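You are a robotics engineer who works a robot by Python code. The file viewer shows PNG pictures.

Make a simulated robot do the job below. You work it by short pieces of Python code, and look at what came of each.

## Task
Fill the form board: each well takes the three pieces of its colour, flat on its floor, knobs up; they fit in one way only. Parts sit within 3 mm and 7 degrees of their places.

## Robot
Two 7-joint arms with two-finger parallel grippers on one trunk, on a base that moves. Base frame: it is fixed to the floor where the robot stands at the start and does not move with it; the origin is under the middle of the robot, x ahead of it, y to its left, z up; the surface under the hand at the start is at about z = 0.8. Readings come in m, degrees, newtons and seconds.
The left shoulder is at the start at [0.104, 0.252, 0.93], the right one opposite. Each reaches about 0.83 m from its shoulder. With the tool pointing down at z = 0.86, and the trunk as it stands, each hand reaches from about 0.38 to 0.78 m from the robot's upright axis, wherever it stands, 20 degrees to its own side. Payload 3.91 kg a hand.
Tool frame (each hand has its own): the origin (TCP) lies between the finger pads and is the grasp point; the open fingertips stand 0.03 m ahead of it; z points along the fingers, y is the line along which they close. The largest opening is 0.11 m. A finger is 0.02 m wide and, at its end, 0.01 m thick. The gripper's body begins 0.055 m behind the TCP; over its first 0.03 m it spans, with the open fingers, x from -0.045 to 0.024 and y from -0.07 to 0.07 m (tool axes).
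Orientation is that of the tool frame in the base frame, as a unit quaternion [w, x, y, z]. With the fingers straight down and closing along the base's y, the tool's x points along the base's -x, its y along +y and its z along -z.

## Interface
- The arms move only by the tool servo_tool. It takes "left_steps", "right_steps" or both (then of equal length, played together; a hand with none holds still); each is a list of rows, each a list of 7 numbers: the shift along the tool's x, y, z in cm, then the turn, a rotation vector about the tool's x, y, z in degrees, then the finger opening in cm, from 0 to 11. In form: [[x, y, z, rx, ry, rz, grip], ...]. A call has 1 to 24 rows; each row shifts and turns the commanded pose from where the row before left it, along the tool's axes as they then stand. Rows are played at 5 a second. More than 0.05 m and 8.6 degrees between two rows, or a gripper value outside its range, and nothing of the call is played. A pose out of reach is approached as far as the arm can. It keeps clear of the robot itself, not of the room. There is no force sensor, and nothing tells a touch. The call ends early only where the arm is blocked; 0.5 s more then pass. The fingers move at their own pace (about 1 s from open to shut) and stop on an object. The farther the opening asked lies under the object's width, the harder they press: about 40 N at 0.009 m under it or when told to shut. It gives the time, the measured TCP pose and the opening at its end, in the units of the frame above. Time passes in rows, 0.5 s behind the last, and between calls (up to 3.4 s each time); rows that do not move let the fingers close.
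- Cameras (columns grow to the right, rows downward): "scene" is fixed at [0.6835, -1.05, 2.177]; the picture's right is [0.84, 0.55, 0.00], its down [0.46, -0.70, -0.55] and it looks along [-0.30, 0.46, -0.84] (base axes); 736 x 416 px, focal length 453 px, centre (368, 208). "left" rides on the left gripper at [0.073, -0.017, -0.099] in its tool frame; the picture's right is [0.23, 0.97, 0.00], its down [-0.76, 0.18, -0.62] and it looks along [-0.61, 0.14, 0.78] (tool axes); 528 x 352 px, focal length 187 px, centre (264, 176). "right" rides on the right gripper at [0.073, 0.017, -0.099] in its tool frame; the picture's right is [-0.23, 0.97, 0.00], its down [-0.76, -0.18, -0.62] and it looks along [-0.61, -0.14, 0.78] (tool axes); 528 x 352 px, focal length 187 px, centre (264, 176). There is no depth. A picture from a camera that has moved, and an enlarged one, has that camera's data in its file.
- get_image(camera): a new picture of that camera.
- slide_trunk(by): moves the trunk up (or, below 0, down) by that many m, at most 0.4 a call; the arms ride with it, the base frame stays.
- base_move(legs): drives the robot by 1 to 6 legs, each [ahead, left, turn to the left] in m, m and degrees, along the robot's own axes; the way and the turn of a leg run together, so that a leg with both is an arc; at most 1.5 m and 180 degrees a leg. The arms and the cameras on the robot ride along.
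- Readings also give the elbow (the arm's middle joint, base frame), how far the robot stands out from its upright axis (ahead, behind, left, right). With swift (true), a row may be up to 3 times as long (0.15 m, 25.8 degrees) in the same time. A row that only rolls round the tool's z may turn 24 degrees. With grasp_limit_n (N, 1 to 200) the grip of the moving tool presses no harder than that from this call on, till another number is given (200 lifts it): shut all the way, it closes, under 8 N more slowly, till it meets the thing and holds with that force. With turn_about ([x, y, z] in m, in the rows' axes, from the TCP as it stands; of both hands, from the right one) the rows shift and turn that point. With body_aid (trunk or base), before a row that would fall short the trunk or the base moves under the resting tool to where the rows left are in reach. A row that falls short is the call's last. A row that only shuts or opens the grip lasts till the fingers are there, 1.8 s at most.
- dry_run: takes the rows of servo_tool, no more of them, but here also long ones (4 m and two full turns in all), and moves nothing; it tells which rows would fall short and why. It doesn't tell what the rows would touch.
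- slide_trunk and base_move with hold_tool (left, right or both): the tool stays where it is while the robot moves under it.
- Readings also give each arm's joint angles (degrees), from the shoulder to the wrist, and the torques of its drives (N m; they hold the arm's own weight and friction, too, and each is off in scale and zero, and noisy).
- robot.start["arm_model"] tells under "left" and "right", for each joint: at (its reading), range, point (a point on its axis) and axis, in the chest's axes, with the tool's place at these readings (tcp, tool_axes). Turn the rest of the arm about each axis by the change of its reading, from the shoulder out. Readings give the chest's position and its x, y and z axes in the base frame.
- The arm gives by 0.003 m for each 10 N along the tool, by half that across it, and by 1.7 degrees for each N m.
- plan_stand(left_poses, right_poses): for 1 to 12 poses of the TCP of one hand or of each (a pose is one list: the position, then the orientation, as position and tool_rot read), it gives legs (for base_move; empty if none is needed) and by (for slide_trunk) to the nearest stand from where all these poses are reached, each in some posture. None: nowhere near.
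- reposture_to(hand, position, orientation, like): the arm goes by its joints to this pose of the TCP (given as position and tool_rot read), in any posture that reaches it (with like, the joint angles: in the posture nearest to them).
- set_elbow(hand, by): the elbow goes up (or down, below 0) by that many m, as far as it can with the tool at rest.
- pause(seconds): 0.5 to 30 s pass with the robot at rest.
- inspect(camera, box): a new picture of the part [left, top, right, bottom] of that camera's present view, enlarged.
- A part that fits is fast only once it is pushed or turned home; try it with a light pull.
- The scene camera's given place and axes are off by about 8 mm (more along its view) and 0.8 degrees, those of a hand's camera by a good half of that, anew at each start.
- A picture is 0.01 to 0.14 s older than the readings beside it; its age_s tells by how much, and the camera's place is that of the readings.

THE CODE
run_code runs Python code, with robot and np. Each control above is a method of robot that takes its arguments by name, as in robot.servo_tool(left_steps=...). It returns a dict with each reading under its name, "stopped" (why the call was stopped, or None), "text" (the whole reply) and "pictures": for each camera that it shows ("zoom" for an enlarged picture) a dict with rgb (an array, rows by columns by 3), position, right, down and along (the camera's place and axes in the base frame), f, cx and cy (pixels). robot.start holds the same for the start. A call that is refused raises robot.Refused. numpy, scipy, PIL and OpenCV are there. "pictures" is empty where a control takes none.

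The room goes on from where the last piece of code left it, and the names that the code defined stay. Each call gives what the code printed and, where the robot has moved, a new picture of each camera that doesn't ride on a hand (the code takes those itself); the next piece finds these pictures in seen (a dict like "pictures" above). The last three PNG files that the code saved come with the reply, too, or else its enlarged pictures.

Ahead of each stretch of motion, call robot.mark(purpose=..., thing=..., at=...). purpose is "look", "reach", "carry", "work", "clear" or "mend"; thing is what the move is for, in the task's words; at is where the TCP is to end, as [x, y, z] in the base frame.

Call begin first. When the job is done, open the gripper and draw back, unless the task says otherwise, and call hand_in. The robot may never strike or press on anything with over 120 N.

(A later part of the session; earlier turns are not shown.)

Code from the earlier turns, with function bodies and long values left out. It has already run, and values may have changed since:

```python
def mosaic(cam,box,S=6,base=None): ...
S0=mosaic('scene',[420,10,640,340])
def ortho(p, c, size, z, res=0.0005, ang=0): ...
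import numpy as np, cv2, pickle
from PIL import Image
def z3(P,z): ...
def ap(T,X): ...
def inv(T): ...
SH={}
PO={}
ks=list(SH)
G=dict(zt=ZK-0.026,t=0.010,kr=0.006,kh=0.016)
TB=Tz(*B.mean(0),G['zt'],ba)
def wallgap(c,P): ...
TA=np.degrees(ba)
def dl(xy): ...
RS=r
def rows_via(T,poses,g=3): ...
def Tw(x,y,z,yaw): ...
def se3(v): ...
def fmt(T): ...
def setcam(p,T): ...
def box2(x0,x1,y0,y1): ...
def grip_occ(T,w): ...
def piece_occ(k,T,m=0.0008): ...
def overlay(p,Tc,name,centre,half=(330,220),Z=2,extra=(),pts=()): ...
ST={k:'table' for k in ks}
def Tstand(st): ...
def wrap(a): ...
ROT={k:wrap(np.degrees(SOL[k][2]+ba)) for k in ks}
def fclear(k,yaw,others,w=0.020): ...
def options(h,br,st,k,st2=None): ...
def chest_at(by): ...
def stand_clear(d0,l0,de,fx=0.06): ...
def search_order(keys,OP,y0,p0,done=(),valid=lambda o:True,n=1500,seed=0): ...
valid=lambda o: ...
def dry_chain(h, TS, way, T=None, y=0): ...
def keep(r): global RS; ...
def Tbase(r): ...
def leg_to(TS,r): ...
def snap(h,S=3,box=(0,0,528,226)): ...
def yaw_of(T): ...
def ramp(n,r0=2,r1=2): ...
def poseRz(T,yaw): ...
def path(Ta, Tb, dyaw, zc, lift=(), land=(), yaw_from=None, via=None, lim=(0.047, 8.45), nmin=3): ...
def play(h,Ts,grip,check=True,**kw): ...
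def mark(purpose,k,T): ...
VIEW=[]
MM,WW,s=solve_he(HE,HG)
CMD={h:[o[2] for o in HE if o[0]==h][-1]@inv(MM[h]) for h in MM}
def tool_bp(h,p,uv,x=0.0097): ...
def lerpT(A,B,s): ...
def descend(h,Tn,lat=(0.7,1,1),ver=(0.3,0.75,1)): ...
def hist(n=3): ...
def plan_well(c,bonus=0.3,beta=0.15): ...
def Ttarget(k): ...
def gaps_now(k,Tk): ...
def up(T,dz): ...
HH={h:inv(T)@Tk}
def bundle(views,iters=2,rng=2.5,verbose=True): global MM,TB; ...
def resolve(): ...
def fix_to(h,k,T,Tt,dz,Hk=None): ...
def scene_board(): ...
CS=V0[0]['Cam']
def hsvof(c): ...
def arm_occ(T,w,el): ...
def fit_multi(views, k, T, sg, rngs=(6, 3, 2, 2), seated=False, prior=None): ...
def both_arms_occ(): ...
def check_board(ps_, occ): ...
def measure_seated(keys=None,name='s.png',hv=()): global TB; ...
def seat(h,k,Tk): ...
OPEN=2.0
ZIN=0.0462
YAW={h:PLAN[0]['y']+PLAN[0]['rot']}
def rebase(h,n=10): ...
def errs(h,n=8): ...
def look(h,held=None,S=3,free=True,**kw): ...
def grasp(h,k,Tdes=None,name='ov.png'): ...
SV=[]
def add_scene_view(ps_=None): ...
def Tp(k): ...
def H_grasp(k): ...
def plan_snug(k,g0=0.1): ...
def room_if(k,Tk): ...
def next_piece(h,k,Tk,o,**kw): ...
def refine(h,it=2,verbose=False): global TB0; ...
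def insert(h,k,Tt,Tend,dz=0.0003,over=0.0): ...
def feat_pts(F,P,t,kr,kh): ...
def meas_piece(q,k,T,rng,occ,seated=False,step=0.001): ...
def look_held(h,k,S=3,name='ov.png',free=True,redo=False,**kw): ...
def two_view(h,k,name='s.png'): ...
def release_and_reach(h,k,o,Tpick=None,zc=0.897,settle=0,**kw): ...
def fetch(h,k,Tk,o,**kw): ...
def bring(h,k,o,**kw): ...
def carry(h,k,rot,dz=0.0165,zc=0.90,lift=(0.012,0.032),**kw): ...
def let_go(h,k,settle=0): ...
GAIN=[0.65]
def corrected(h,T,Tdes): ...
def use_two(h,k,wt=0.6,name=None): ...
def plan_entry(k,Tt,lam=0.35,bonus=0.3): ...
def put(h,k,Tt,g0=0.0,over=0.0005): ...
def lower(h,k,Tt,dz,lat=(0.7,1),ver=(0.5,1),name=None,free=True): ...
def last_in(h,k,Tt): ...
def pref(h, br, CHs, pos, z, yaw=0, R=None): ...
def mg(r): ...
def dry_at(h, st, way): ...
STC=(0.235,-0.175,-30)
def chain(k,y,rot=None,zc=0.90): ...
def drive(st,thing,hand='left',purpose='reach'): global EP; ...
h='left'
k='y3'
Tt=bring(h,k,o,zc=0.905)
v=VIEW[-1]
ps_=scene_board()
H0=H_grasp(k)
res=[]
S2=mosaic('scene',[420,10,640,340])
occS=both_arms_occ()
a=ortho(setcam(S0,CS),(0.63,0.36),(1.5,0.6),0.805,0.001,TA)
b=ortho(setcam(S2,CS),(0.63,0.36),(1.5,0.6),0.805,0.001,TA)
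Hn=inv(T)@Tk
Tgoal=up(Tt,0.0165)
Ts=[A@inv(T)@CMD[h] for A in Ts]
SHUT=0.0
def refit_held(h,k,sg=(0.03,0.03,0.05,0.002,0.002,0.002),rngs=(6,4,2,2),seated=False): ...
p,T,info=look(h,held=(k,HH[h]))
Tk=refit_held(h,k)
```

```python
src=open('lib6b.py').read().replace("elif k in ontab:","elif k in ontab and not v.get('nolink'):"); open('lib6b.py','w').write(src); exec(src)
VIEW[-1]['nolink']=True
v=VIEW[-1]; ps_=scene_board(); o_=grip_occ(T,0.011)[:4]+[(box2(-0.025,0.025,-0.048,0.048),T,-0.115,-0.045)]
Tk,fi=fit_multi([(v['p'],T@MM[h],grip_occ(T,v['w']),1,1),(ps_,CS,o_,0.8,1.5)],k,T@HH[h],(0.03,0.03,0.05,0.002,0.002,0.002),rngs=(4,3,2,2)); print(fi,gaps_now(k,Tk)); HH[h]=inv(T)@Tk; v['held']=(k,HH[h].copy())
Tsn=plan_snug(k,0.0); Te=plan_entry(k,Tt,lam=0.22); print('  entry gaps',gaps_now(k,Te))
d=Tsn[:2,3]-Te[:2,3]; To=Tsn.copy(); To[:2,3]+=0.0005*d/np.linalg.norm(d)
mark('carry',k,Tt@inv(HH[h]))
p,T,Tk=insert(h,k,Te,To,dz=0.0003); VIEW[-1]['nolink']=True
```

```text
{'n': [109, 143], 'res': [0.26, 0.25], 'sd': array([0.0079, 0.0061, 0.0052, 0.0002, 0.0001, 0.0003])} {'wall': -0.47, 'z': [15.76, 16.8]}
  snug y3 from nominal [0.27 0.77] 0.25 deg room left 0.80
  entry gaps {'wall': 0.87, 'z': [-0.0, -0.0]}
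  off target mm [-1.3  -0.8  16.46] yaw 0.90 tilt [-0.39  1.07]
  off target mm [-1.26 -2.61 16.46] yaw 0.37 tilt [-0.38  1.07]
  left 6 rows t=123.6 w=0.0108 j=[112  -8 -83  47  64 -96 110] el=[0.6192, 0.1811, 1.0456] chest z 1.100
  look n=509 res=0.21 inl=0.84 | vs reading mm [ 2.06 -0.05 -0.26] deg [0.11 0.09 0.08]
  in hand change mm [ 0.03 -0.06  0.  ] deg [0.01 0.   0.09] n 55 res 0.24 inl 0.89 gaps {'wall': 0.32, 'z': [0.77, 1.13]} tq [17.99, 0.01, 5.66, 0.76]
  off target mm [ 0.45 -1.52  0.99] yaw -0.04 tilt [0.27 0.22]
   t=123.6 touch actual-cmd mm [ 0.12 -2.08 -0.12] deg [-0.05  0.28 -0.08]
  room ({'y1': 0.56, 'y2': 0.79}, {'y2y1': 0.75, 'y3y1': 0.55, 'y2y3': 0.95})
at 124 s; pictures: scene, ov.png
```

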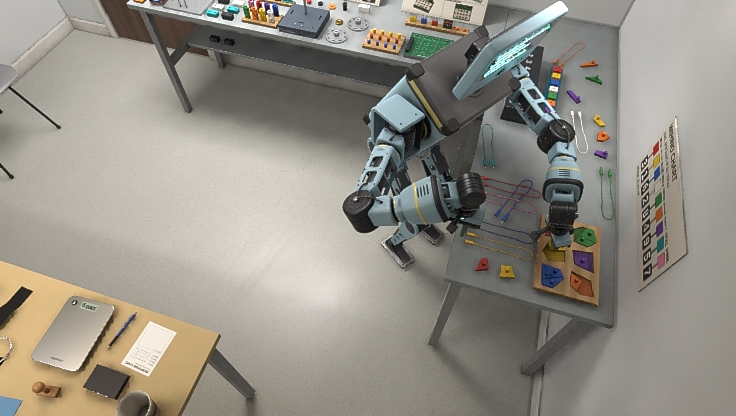

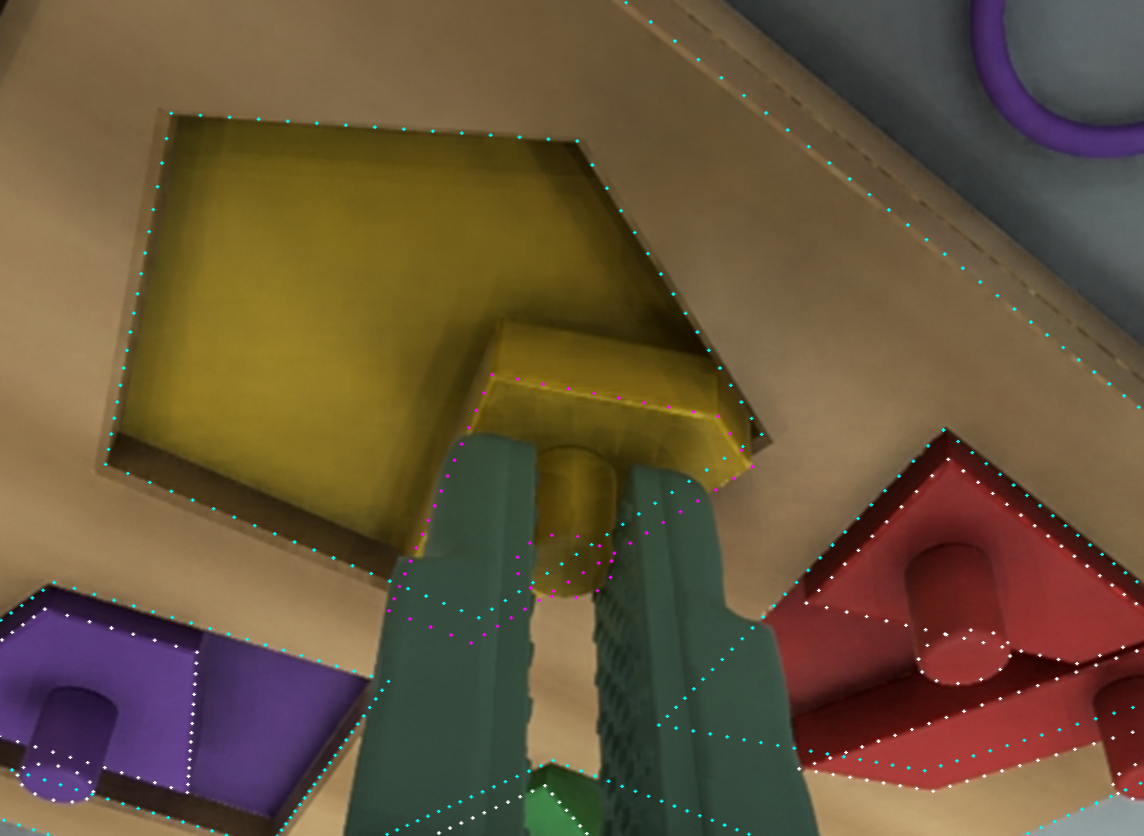

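```python
def play(h,Ts,grip,check=True,split=None,**kw):
    rows=rows_via(CMD[h],Ts); g=np.broadcast_to(grip,len(rows))
    for r_,v in zip(rows,g): r_[6]=float(v)
    if check:
        ii=np.unique(np.round(np.linspace(0,len(Ts)-1,min(24,len(Ts)))).astype(int))
        t=robot.dry_run(**{h+'_steps':rows_via(CMD[h],[Ts[i] for i in ii],float(g[-1]))})['text']
        if 'every row' not in t: raise RuntimeError(t)
    for i in range(0,len(rows),24):
        r=keep(robot.servo_tool(**{h+'_steps':rows[i:i+24]},**kw)); CMD[h]=Ts[min(i+24,len(rows))-1].copy()
        if r['stopped']: print(r['text']); raise RuntimeError('stopped: '+str(r['stopped']))
    print('  %s %d rows t=%.1f w=%.4f j=%s el=%s chest z %.3f'%(h,len(rows),r['time_s'],r[h+'_width'],np.round(r[h+'_joint angles']).astype(int),r[h+'_elbow'],r['chest position'][2]))
    return r
def release_and_reach(h,k,o,Tpick=None,zc=0.905,settle=0,hov=0.026,**kw):
    k2=o['k']; Tp_=Tw(*PO[k2][:2],G['zt']+ZIN,o['y']) if Tpick is None else Tpick
    let_go(h,k,settle); lift=(0.012,0.03)
    for land,lim in (((0.006,),(0.047,8.5)),((0.006,),(0.0495,8.55)),((),(0.0495,8.55))):
        Ts=path(CMD[h],up(Tp_,hov),o['y']-YAW[h],zc,lift=lift,land=land,lim=lim,**kw)
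        if len(Ts)<=24: break
    YAW[h]=o['y']; mark('reach',k2,Tp_); play(h,Ts,OPEN)
GAIN[0]=1.0; Tsn=plan_snug(k,-0.1); A=fix_to(h,k,T,Tsn,0.0002); GAIN[0]=0.65
o=dict(k='g3',y=-30,rot=ROT['g3']); k=next_piece(h,k,lerpT(Tk,Tsn,0.7),o,settle=A,hov=0.034)
v=VIEW[-1]; overlay(v['p'],v['Cam'],'ov.png',Tp(k)[:3,3],Z=1.5);
```

```text
snug y3 from nominal [0.28 0.87] 0.25 deg room left 0.80
  off target mm [ 0.47 -1.12  0.99] yaw -0.04 tilt [0.27 0.22]
  left 4 rows t=124.8 w=0.0205 j=[112  -8 -83  49  64 -96 111] el=[0.6242, 0.1881, 1.0457] chest z 1.100
  left 24 rows t=130.1 w=0.0205 j=[100  99 -82  46 101 -83 -68] el=[0.4046, 0.6668, 1.0993] chest z 1.098
  board shift mm -0.00 -0.02 deg -0.003 n=557
  y3 n=[171] res=[0.22] moved 0.21 0.08 mm 0.18 deg | from nominal 0.52 0.59 mm 0.41 deg | free fit z [-0.77, -0.04] | {'wall': 0.03}
  look n=778 res=0.23 inl=0.86 | vs reading mm [-0.15 -0.05  0.6 ] deg [-0.04 -0.02 -0.01]
   t=130.1 free actual-cmd mm [-0.32  0.61  1.18] deg [-0.27 -0.19  0.19]
at 130 s; pictures: scene, s.png, ov.png
```

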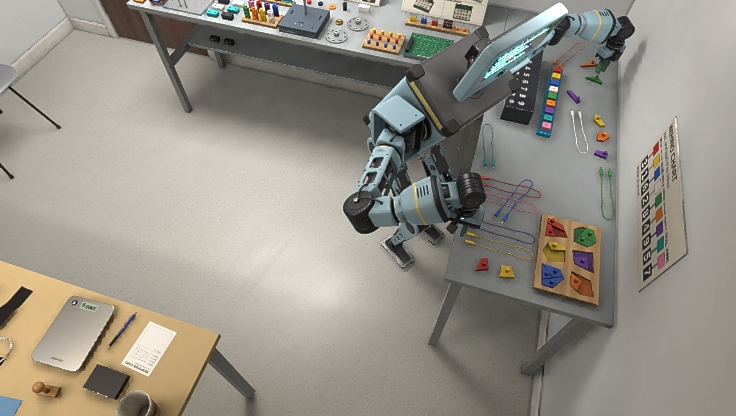

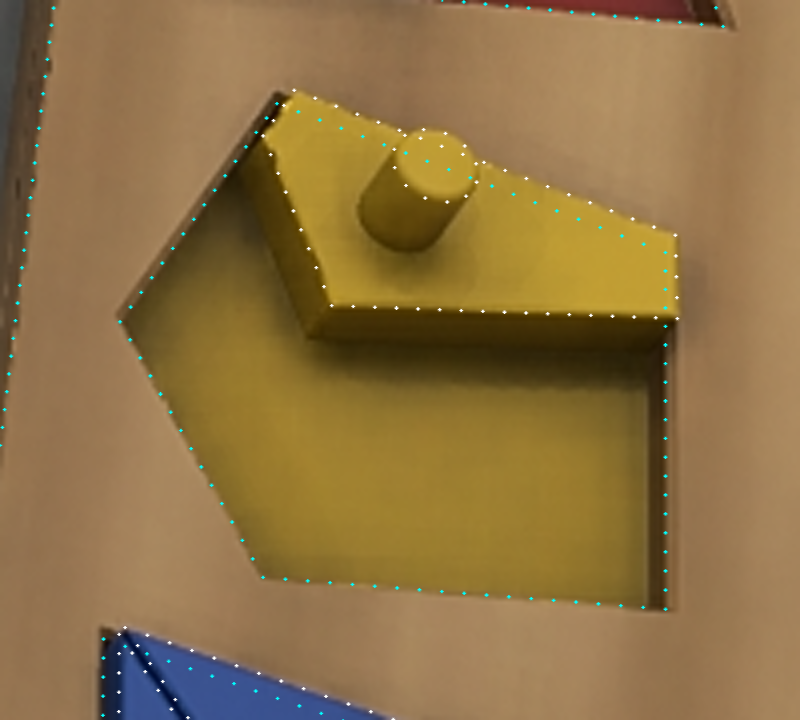

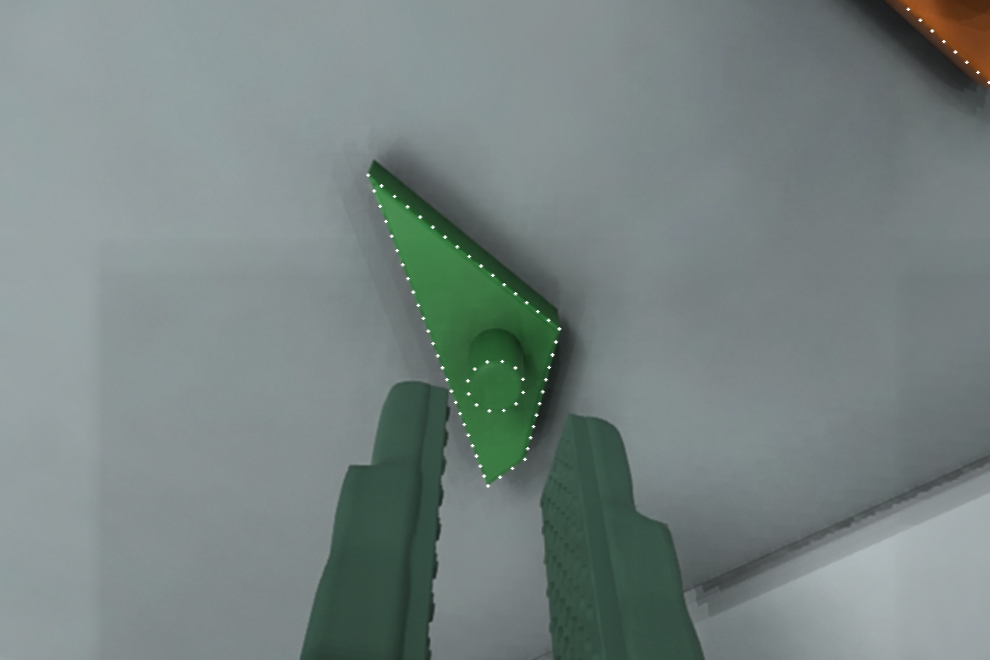

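```python
ZIN=0.0456
refine(h,1); grasp(h,k,name='gr.png'); refine(h,1)
def carry(h,k,rot,dz=0.036,zc=0.915,lift=(0.012,0.034),**kw):
    Tt=Ttarget(k); Tb=up(Tt,dz)@inv(HH[h]); YAW[h]+=rot
    for land,yr,lim in (((0.007,),1.3,0.044),((0.007,),0.8,0.049),((),0.8,0.0495)):
        Ts=path(CMD[h],Tb,rot,zc,lift=lift,land=land,yaw_from=1,yr=yr,lim=(lim,8.55),**kw)
        if len(Ts)<=24: break
    mark('carry',k,Tt@inv(HH[h])); play(h,Ts,SHUT); return Tt
Tt=bring(h,k,o)
```

```text
play {'r': 0.83, 'y': 0.74, 'g': 0.78, 'b': 0.69, 'o': 0.78, 'p': 0.8}
  G {'zt': 798.33, 't': 10.7, 'kr': 5.88, 'kh': 15.53, 'hb': 18.69, 'hf': 11.11, 'ch': 0.71, 'cz': 0.94, 'hs': 11.96}
  piece vs model mm [-0.1   0.03  0.18] deg [0. 0. 0.] res 0.16 244
  left 4 rows t=131.5 w=0.0104 j=[ 96  97 -89  44 109 -76 -69] el=[0.4123, 0.6677, 1.0985] chest z 1.104
  look n=424 res=0.18 inl=0.86 | vs reading mm [0.03 0.08 0.44] deg [ 0.03  0.02 -0.04]
  at grasp mm [ 0.04  0.47 -0.48] deg [-0.07  0.18 -0.16] [2.59, 9.0, 5.92] [1.86, 7.75, 6.43]
  gripped: moved mm [ 0.07  0.36 -0.03] deg [ 0.11  0.11 -0.21] res 0.16 135 in hand [-0.0718 -0.1702 46.1072]
play {'r': 0.83, 'y': 0.74, 'g': 0.78, 'b': 0.69, 'o': 0.79, 'p': 0.79}
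  G {'zt': 798.33, 't': 10.7, 'kr': 5.89, 'kh': 15.52, 'hb': 18.69, 'hf': 11.12, 'ch': 0.71, 'cz': 0.94, 'hs': 11.96}
  in hand [-0.0508 -0.2033 46.1077]
  plan g3 wall {'g3': 0.94} between {'g3g1': 1.31, 'g3g2': 1.2}
  left 23 rows t=136.4 w=0.0104 j=[110  12 -73  57  74 -97 105] el=[0.6567, 0.29, 1.0495] chest z 1.106
  look n=362 res=0.17 inl=0.93 | vs reading mm [ 0.62 -0.47  1.16] deg [-0.03 -0.01 -0.04]
  in hand change mm [-0.14 -0.01  0.01] deg [ 0.05 -0.01  0.15] n 133 res 0.33 inl 0.80 gaps {'wall': 0.58, 'g1': -0.95, 'g2': -1.06, 'z': [35.58, 35.64]} tq [20.77, 0.48, 7.24, 2.42]
  off target mm [ 2.06 -0.79 35.61] yaw 0.36 tilt [-0.02 -0.05]
   t=136.4 free actual-cmd mm [ 2.03 -0.66 -0.4 ] deg [ 0.02 -0.07  0.21]
at 136 s; pictures: scene, gr.png, ov.png
```

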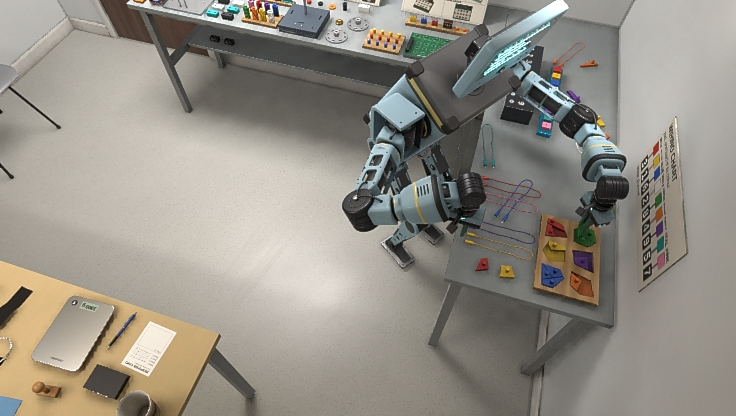

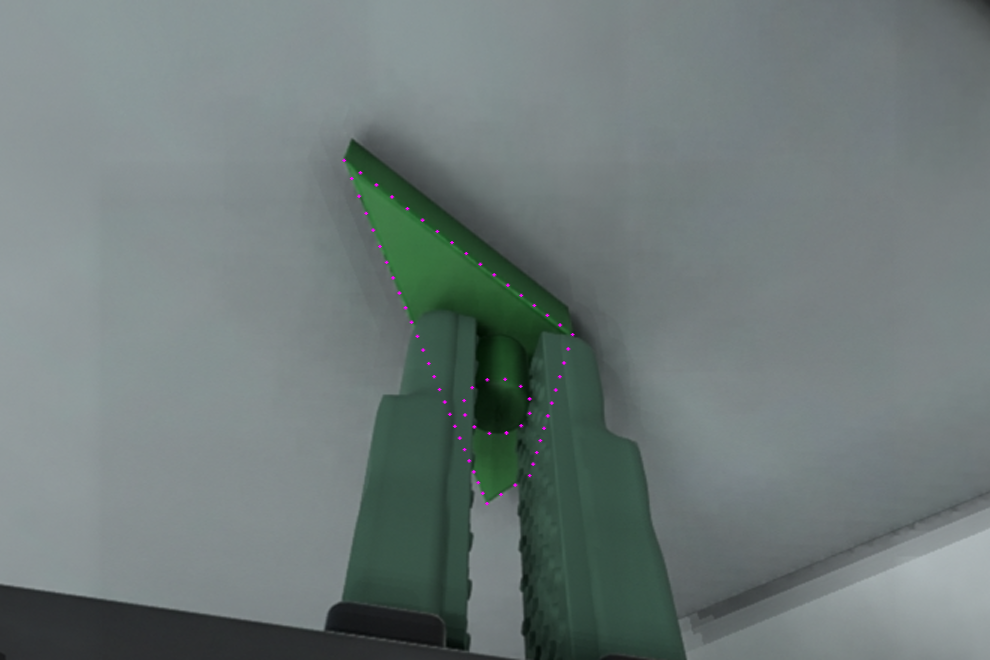

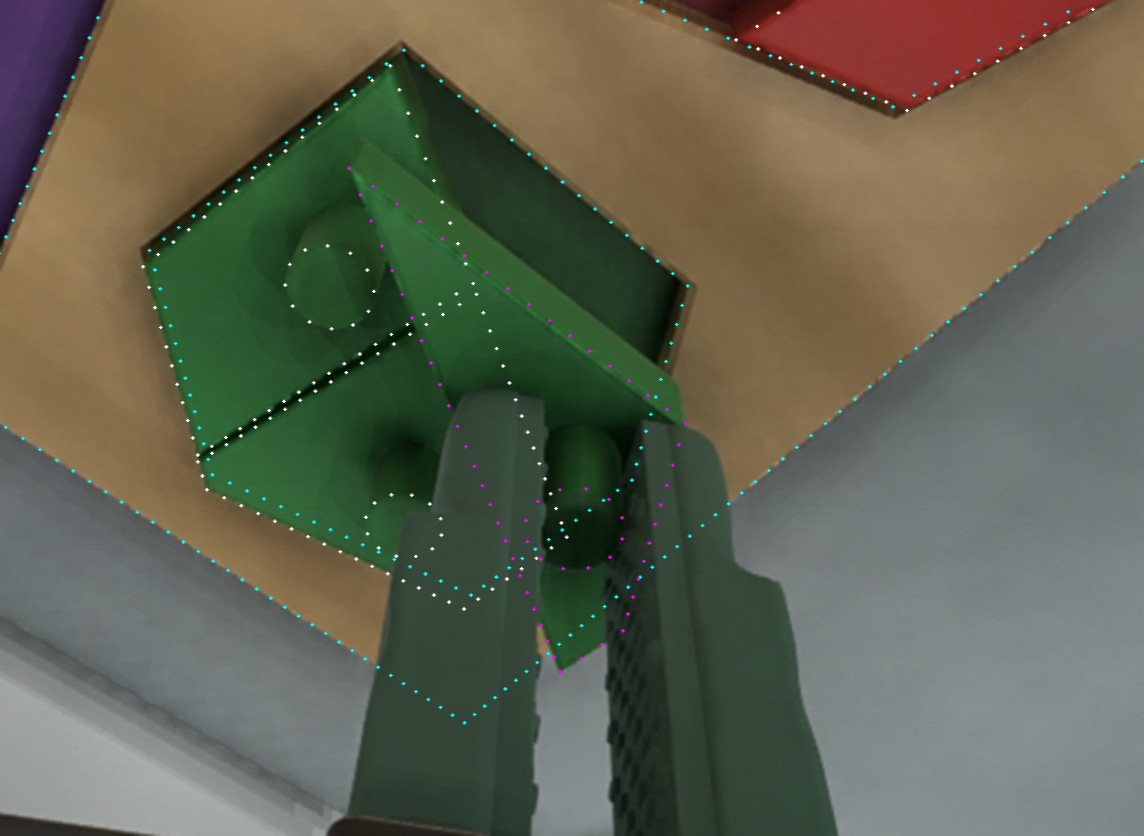

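```python
p,T,Tk=lower(h,k,Tt,0.0140,lat=(0.7,1,1,1),ver=(0.3,0.7,0.92,1)); use_two(h,k,name='s2.png')
```

```text
off target mm [ 2.06 -0.79 35.61] yaw 0.36 tilt [-0.02 -0.05]
  left 4 rows t=137.6 w=0.0104 j=[109  12 -75  58  75 -95 106] el=[0.6614, 0.2934, 1.0422] chest z 1.106
  look n=309 res=0.18 inl=0.91 | vs reading mm [ 0.72 -0.41  0.4 ] deg [ 0.01 -0.01 -0.07]
  in hand change mm [-0.   -0.02  0.01] deg [0.02 0.01 0.07] n 135 res 0.31 inl 0.87 gaps {'wall': -0.21, 'g1': 2.17, 'g2': 2.17, 'z': [13.71, 13.72]} tq [20.25, 0.46, 7.36, 1.76]
  off target mm [-1.01 -0.23 13.71] yaw -0.16 tilt [-0.02 -0.01]
   t=137.6 free actual-cmd mm [ 0.48 -0.91 -0.59] deg [-0.01 -0.09 -0.03]
  two views [132, 98] [0.46, 0.19] mm [-0.01 -0.06  0.3 ] deg [-0.   -0.   -0.24] {'wall': -0.35, 'g1': 1.97, 'g2': 2.16, 'z': [14.0, 14.02]}
at 138 s; pictures: scene, ov.png, s2.png
```

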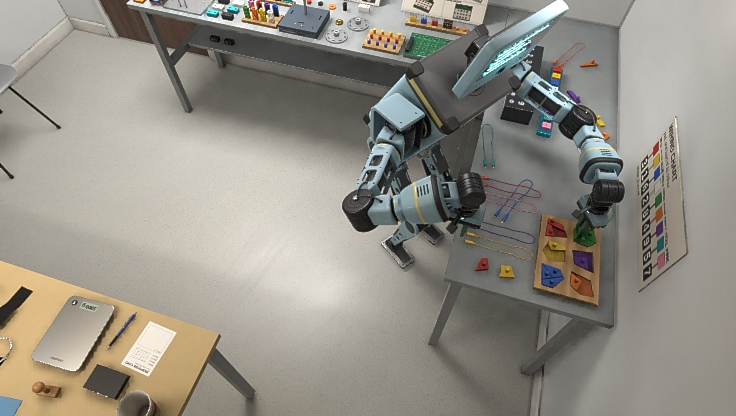

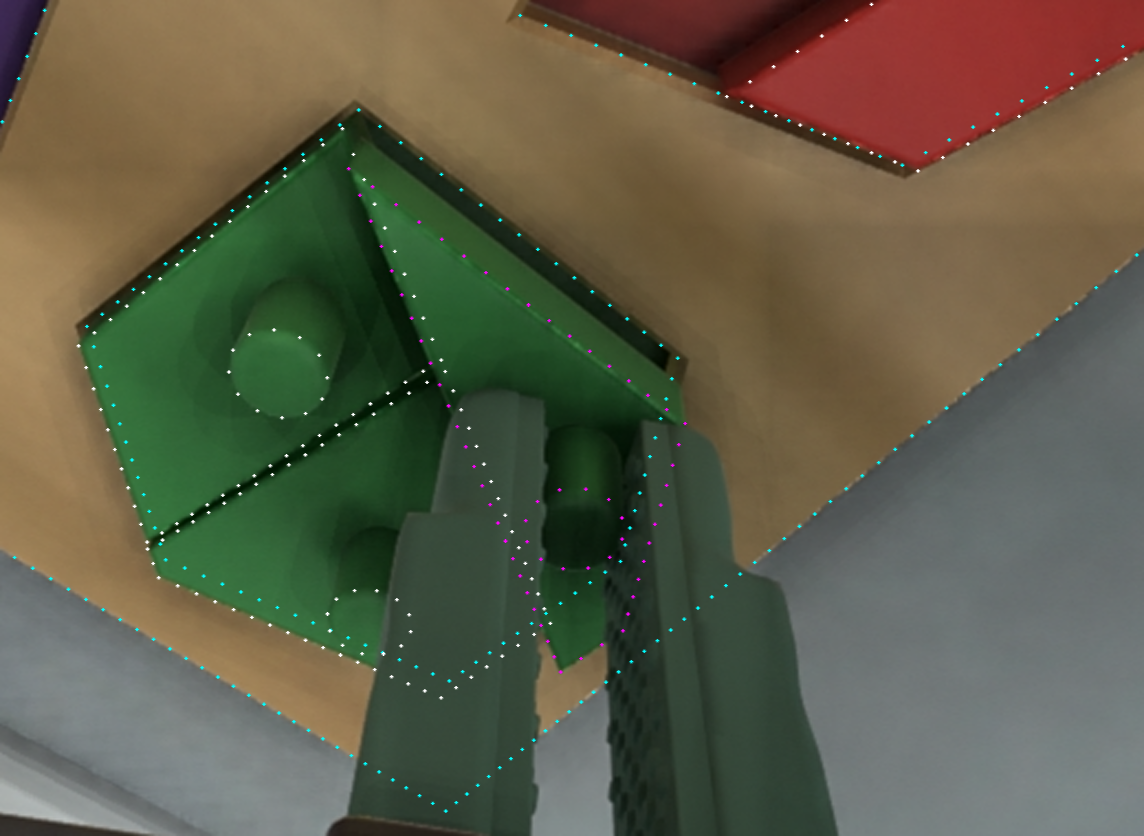

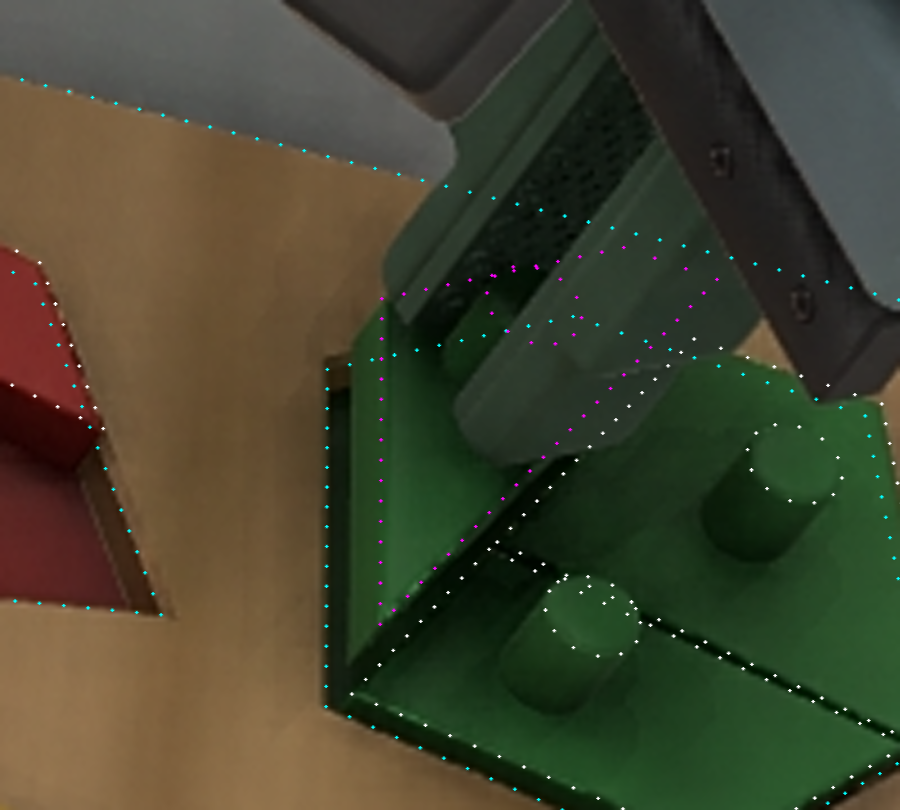

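```python
GAIN[0]=0.8
p,T,Tk=last_in(h,k,Tt)
```

```text
off target mm [-0.98 -0.25 13.89] yaw -0.31 tilt [-0.02 -0.01]
  left 3 rows t=138.6 w=0.0104 j=[109  12 -75  58  74 -94 106] el=[0.6579, 0.2941, 1.0408] chest z 1.106
  look n=281 res=0.14 inl=0.91 | vs reading mm [ 1.23 -0.83 -0.13] deg [ 0.03  0.05 -0.05]
  in hand change mm [ 0.02  0.04 -0.01] deg [-0.    0.02  0.21] n 87 res 0.29 inl 0.82 gaps {'wall': 0.14, 'g1': 1.02, 'g2': 0.91, 'z': [8.44, 8.5]} tq [20.17, -0.23, 7.25, 1.84]
  off target mm [0.42 0.9  8.46] yaw 0.38 tilt [-0.07  0.04]
   t=138.6 touch actual-cmd mm [0.93 0.01 0.16] deg [-0.05 -0.13  0.14]
  off target mm [0.42 0.9  8.46] yaw 0.38 tilt [-0.07  0.04]
  left 3 rows t=139.6 w=0.0104 j=[108  12 -76  57  74 -94 105] el=[0.6588, 0.2947, 1.0362] chest z 1.106
  look n=276 res=0.12 inl=0.94 | vs reading mm [ 0.7  -0.57 -0.1 ] deg [ 0.05 -0.03 -0.  ]
  in hand change mm [ 0.09  0.18 -0.  ] deg [-0.01 -0.01  0.02] n 89 res 0.21 inl 0.90 gaps {'wall': 0.56, 'g1': 1.03, 'g2': 1.16, 'z': [0.12, 0.25]} tq [19.29, -0.35, 7.12, 1.66]
  off target mm [ 0.02 -0.43  0.16] yaw -0.33 tilt [-0.07  0.09]
   t=139.6 touch actual-cmd mm [ 1.04 -0.6   0.05] deg [-0.12 -0.1   0.  ]
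at 140 s; pictures: scene, ov.png
```

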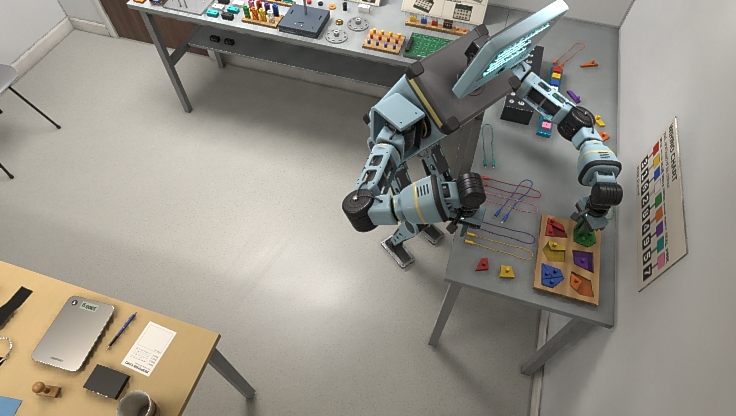

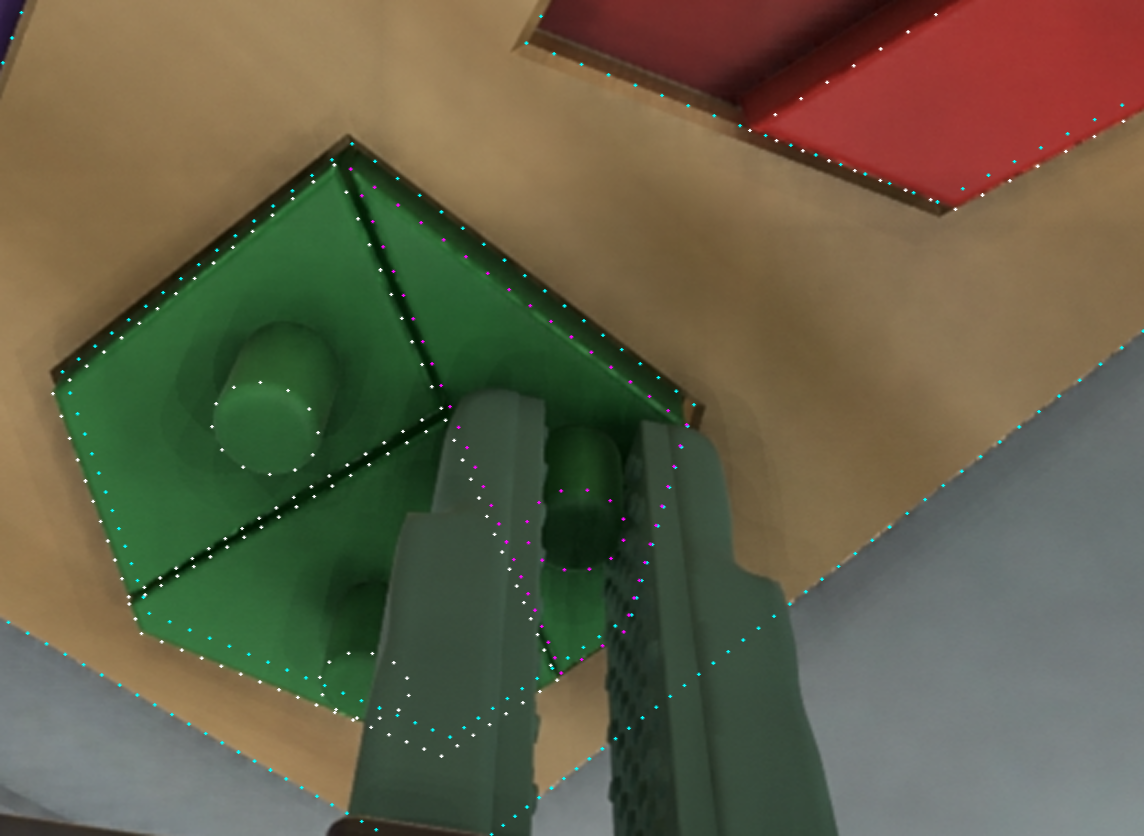

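```python
GAIN[0]=0.7
seat(h,k,Tk); rebase(h); let_go(h,k)
pk_=ap(inv(WW[0])@Tbase(RS),np.array([0.46,0.37,0.925])); Tb=Tw(*pk_,20); print(dl(pk_))
Ts=path(CMD[h],Tb,20-YAW[h],0.915,lift=(0.012,0.03)); YAW[h]=20
mark('reach','o3',Tb); play(h,Ts,OPEN)
ps_=measure_seated(['g3','g1','g2']); add_scene_view(ps_)
STP=(0.265,0.16,-15); print(stand_clear(*STP,0.04))
for k_,y in (('o3',20),('o3',50)): print(dry_at('left',STP,[(*PO[k_][:2],0.9,y),(*PO[k_][:2],0.843,y),(*PO[k_][:2],0.91,y),(*ap(Tstand(STP),np.array([0.53,0.27,0]))[:2],0.92,y-30)]))
OP3=options('left',-1,STP,'o3',STC)
for a in OP3:
    if a['y']%15==0: print(a['y'],round(a['j']),round(a['j2']),'wall %.3f vis %.2f finger %.4f'%(a['wc'],a['vs'],fclear('o3',a['y']+a['rot'],['o1'])))
```

```text
left 1 rows t=140.2 w=0.0205 j=[108  12 -76  57  74 -94 105] el=[0.6588, 0.2947, 1.0362] chest z 1.106
[0.8056 0.1252]
  left 11 rows t=142.9 w=0.0205 j=[102  69 -66 114  87 -99  79] el=[0.5462, 0.5955, 1.0639] chest z 1.106
  board shift mm 0.01 -0.02 deg -0.009 n=512
  g3 n=[113] res=[0.11] moved 0.32 1.19 mm 0.23 deg | from nominal 0.38 0.57 mm -0.11 deg | free fit z [-0.53, 0.84] | {'wall': 0.32, 'g1': 1.49, 'g2': 1.43}
  g1 n=[200] res=[0.19] moved 0.05 -0.04 mm -0.04 deg | from nominal 0.81 -0.29 mm -0.14 deg | free fit z [-1.06, -0.49] | {'wall': 0.01, 'g2': 0.91, 'g3': 1.57}
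  g2 n=[190] res=[0.21] moved 0.06 -0.02 mm 0.20 deg | from nominal 0.36 -0.86 mm 0.84 deg | free fit z [-0.99, -0.28] | {'wall': -0.29, 'g1': 0.77, 'g3': 1.46}
0.05818734837895828
every row is in reach
every row is in reach
-120 -148 -120 wall -0.006 vis 0.38 finger 0.0187
-105 -133 -105 wall -0.003 vis 0.20 finger 0.0220
-90 -118 -90 wall -0.007 vis 0.30 finger 0.0227
-75 -103 -75 wall -0.004 vis 0.42 finger 0.0208
-60 -88 -60 wall 0.007 vis 0.48 finger 0.0163
-45 -73 -45 wall 0.023 vis 0.50 finger 0.0117
-30 -58 -30 wall 0.026 vis 0.74 finger 0.0098
-15 -43 -15 wall 0.028 vis 0.64 finger 0.0115
0 -28 0 wall 0.025 vis 0.64 finger 0.0122
15 -13 15 wall 0.027 vis 0.59 finger 0.0104
30 2 30 wall 0.034 vis 0.45 finger 0.0103
45 17 45 wall 0.045 vis 0.63 finger 0.0136
60 32 60 wall 0.048 vis 0.60 finger 0.0187
75 47 75 wall 0.051 vis 0.58 finger 0.0220
90 62 90 wall 0.047 vis 0.58 finger 0.0227
105 77 105 wall 0.040 vis 0.65 finger 0.0208
120 92 120 wall 0.030 vis 0.70 finger 0.0163
135 107 135 wall 0.025 vis 0.61 finger 0.0117
at 143 s; pictures: scene, s.png
```

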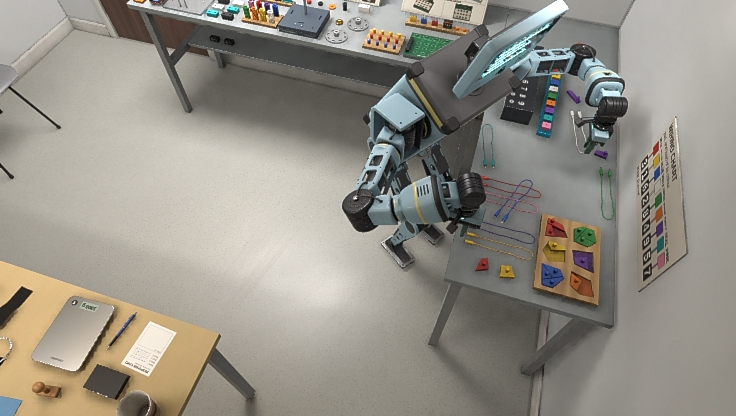

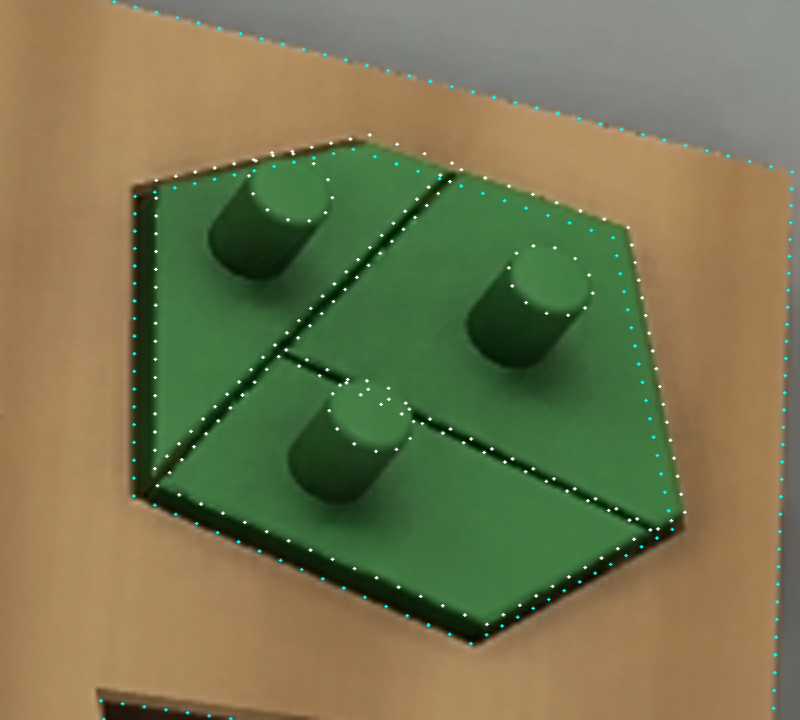

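```python
src=open('lib7.py').read(); a=src.index('def measure_seated('); b=src.index('def seat(')
src=src[a:b].replace("Tk,fi=fit_multi(vs,k,Tp(k),[1e-5,1e-5,0.03,0.002,0.002,1e-6],seated=True)","Tk,fi=max([fit_multi(vs,k,Tp(k),[1e-5,1e-5,0.03,0.002,0.002,1e-6],rngs=rn,seated=True) for rn in ((2,2,2),(4,3,2,2),(6,3,2,2))],key=lambda c:c[1]['n'][0]/(0.5+c[1]['res'][0]))")
src=src.replace("        Tf,ff=fit_multi(vs,k,Tp(k),[0.02,0.02,0.03,0.002,0.002,0.002],seated=True)\n","").replace("        B=inv(TB)@Tk;","        Tf,ff=fit_multi(vs,k,Tk,[0.02,0.02,0.03,0.002,0.002,0.002],rngs=(3,2),seated=True)\n        B=inv(TB)@Tk;")
exec(src)
seat(h,'g3',Tk); SV.pop(); ps_=measure_seated(['g3']); add_scene_view(ps_)
r=drive(STP,'orange piece')
p,T,info=look(h,rngs=(12,8,4,2)); CMD[h]=T.copy(); VIEW[-1]['cmd']=T.copy(); YAW[h]=yaw_of(T)
o=dict(k='o3',y=55,rot=ROT['o3']); k='o3'; Tp_=Tw(*PO[k][:2],G['zt']+ZIN,o['y'])
Ts=path(CMD[h],up(Tp_,0.03),o['y']-YAW[h],0.91,land=(0.007,),lim=(0.044,8)); YAW[h]=o['y']
mark('reach',k,Tp_); play(h,Ts,OPEN)
p,T,info=look(h); errs(h,1); overlay(p,T@MM[h],'ov.png',Tp(k)[:3,3],Z=1.5);
```

```text
board shift mm 0.01 -0.02 deg -0.010 n=512
  g3 n=[112] res=[0.11] moved 0.32 1.19 mm 0.23 deg | from nominal 0.38 0.57 mm -0.11 deg | free fit z [-0.98, 0.2] | {'wall': 0.32, 'g1': 1.56, 'g2': 1.45}
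leg [ 0.001  0.113 17.218]
stopped None t 144.9 at [0.2662 0.1626] -14.599731645963942 chest z 1.106
  look n=885 res=0.15 inl=0.93 | vs reading mm [ 1.13 -0.32  0.6 ] deg [ 0.05  0.01 -0.09]
  left 12 rows t=147.6 w=0.0205 j=[ 89  87 -62  64  90 -86  30] el=[0.3095, 0.8196, 1.085] chest z 1.106
  look n=252 res=0.13 inl=0.96 | vs reading mm [ 0.49 -1.14  0.62] deg [0.03 0.01 0.01]
   t=147.6 free actual-cmd mm [-0.52  0.56  0.7 ] deg [ 0.17 -0.16 -0.25]
at 148 s; pictures: scene, s.png, ov.png
```

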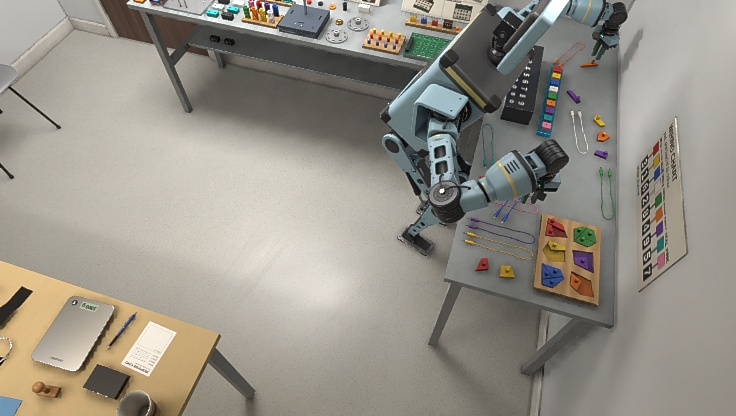

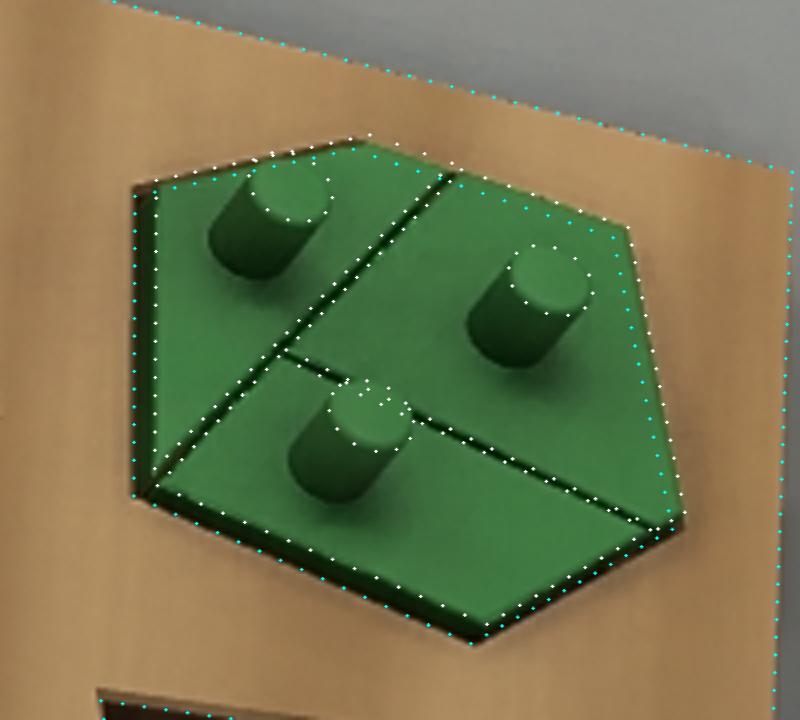

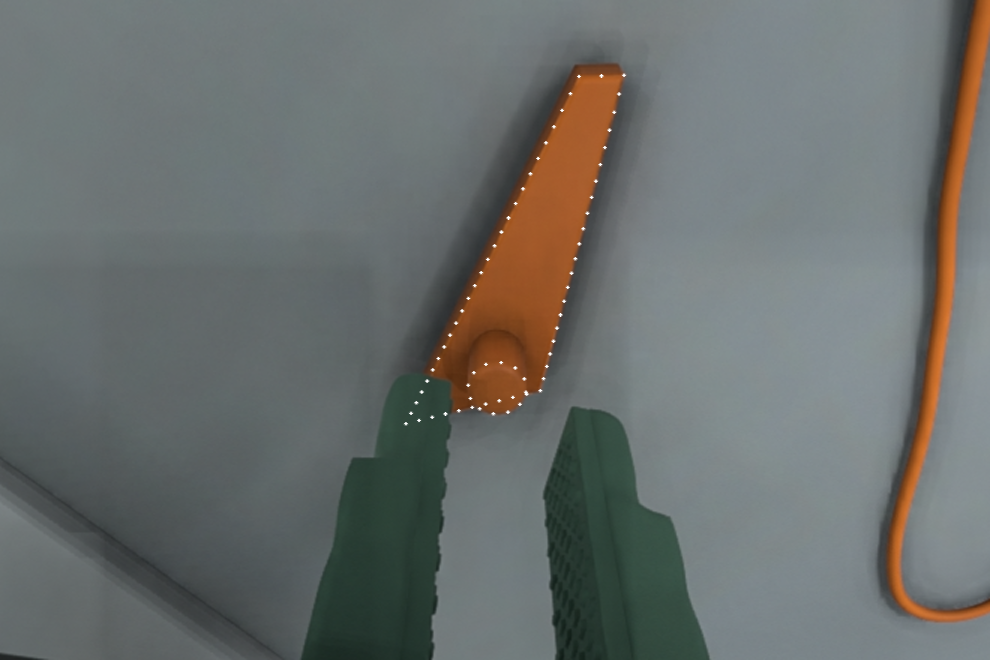

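```python
refine(h,1); grasp(h,k,name='gr.png'); refine(h,1)
STC=(0.24,-0.175,-30)
pk_=ap(inv(WW[0])@Tbase(RS),np.array([0.52,0.27,0.915])); Tb=Tw(*pk_,15); print(dl(pk_))
Ts=path(CMD[h],Tb,15-YAW[h],0.915,lift=(0.012,0.034),yaw_from=2,lim=(0.044,8)); YAW[h]=15
mark('carry',k,Tb); play(h,Ts,SHUT)
p,T,Tk,info=look_held(h,k)
# room along the drive
for s_ in np.linspace(0,1,5):
    st=np.array(STP)*(1-s_)+np.array(STC)*s_; print(st.round(3),round(stand_clear(*st,0.04),3),'hand',dl(ap(Tstand(st),np.array([0.52,0.27,0]))).round(3))
```

```text
play {'r': 0.82, 'y': 0.74, 'g': 0.78, 'b': 0.69, 'o': 0.78, 'p': 0.77}
  G {'zt': 798.34, 't': 10.7, 'kr': 5.89, 'kh': 15.51, 'hb': 18.69, 'hf': 11.12, 'ch': 0.73, 'cz': 0.95, 'hs': 11.96}
  piece vs model mm [-0.01 -0.    0.04] deg [0.   0.   0.03] res 0.12 252
  left 4 rows t=149.1 w=0.0103 j=[ 86  85 -64  62  91 -82  30] el=[0.3153, 0.8166, 1.0757] chest z 1.106
  look n=0 res=9.00 inl=0.00 | vs reading mm [0. 0. 0.] deg [-0. -0. -0.]
  at grasp mm [0.13 0.34 1.31] deg [-0.27  0.32 -0.26] [8.07, 10.4, 7.84] [7.4, 10.38, 7.67]
  gripped: moved mm [-0.27  0.21 -0.01] deg [0.09 0.06 0.17] res 0.10 162 in hand [-0.3908 -0.2112 44.3042]
play {'r': 0.82, 'y': 0.74, 'g': 0.78, 'b': 0.69, 'o': 0.79, 'p': 0.77}
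  G {'zt': 798.32, 't': 10.7, 'kr': 5.89, 'kh': 15.51, 'hb': 18.69, 'hf': 11.12, 'ch': 0.73, 'cz': 0.94, 'hs': 11.96}
  in hand [-0.3835 -0.2186 44.2911]
[0.8403 0.292 ]
  left 15 rows t=152.6 w=0.0103 j=[ 103   49  -65  102   82 -104   64] el=[0.4999, 0.7249, 1.0348] chest z 1.103
  look n=776 res=0.15 inl=0.95 | vs reading mm [-0.36 -0.28  0.25] deg [ 0.05 -0.02  0.02]
  in hand change mm [ 0.03  0.05 -0.  ] deg [ 0.06  0.09 -0.03] n 162 res 0.07 inl 0.95 gaps {'wall': -652.75, 'o1': 638.71, 'z': [61.63, 62.01]} tq [15.07, 2.97, 9.07, 1.25]
[  0.265   0.16  -15.   ] 0.058 hand [0.837 0.286]
[  0.259   0.076 -18.75 ] 0.053 hand [0.838 0.165]
[  0.252  -0.007 -22.5  ] 0.049 hand [0.836 0.043]
[  0.246  -0.091 -26.25 ] 0.045 hand [ 0.832 -0.079]
[  0.24   -0.175 -30.   ] 0.041 hand [ 0.825 -0.201]
at 153 s; pictures: scene, gr.png, ov.png
```

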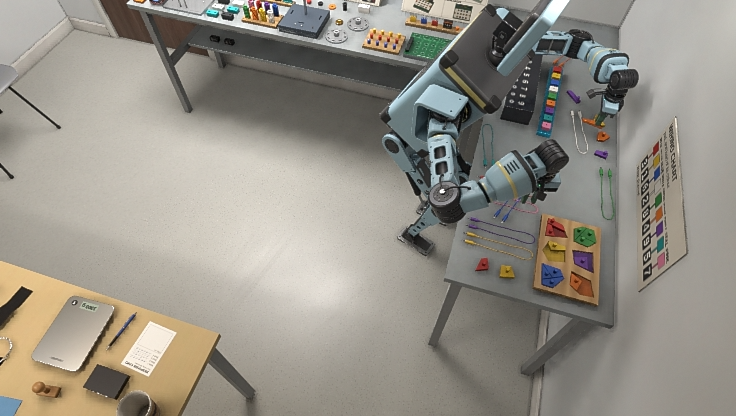

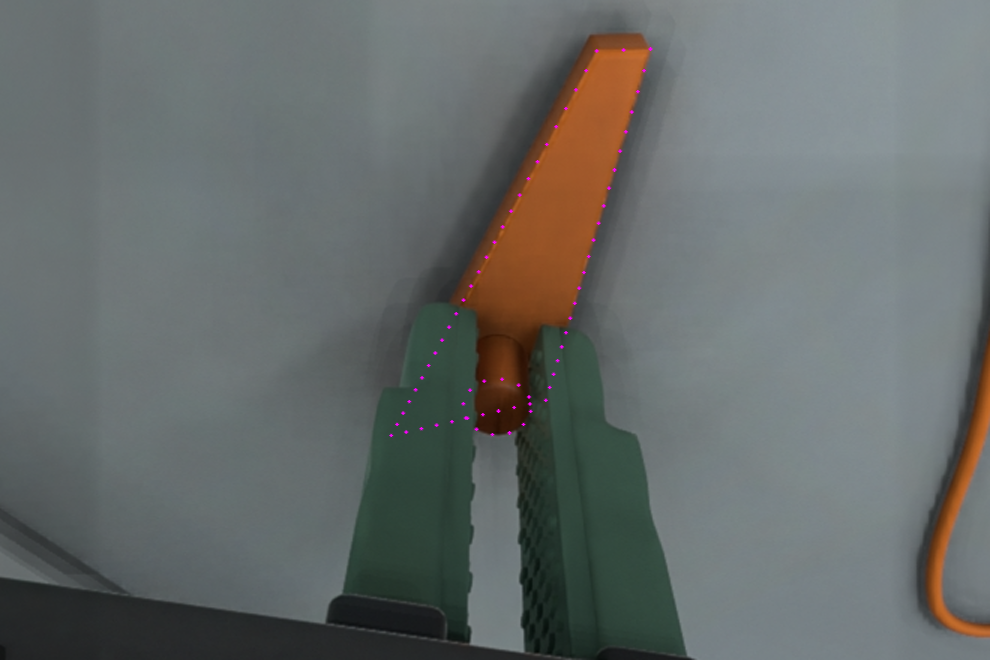

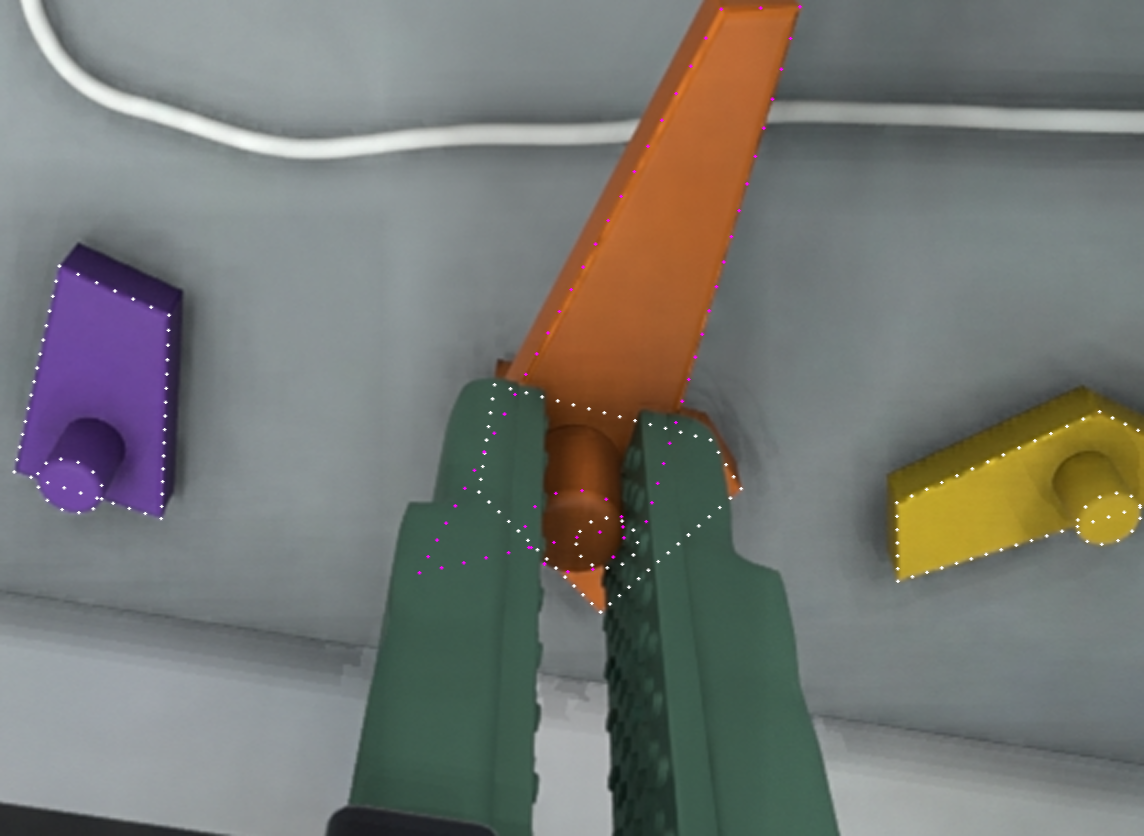

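```python
r=drive(STC,'orange piece',purpose='carry')
p,T,Tk,info=look_held(h,k,rngs=(12,8,4,2)); CMD[h]=T.copy(); VIEW[-1]['cmd']=T.copy(); YAW[h]=yaw_of(T)
Tt=Ttarget(k); Tb=up(Tt,0.0165)@inv(HH[h]); dy=wrap(yaw_of(Tb)-YAW[h]); YAW[h]+=dy
Ts=path(CMD[h],Tb,dy,0.912,land=(0.024,0.011,0.003),lim=(0.044,8))
mark('carry',k,Tt@inv(HH[h])); play(h,Ts,SHUT)
p,T,Tk,info=look_held(h,k); fix_to(h,k,T,Tt,0); errs(h,1); use_two(h,k,name='s2.png')
```

```text
leg [  0.102  -0.324 -15.282]
stopped None t 156.1 at [ 0.2376 -0.1716] -30.29973164596394 chest z 1.1031
Traceback (most recent call last):
  File "code91", line 3, in <module>
    p,T,Tk,info=look_held(h,k,rngs=(12,8,4,2)); CMD[h]=T.copy(); VIEW[-1]['cmd']=T.copy(); YAW[h]=yaw_of(T)
                ~~~~~~~~~^^^^^^^^^^^^^^^^^^^^^
cv2.error: OpenCV(4.12.0) /io/opencv/modules/imgproc/src/imgwarp.cpp:1703: error: (-215:Assertion failed) !_map1.empty() in function 'remap'
at 156 s; pictures: scene, 898_zoom.png, 899_zoom.png, 900_zoom.png
```

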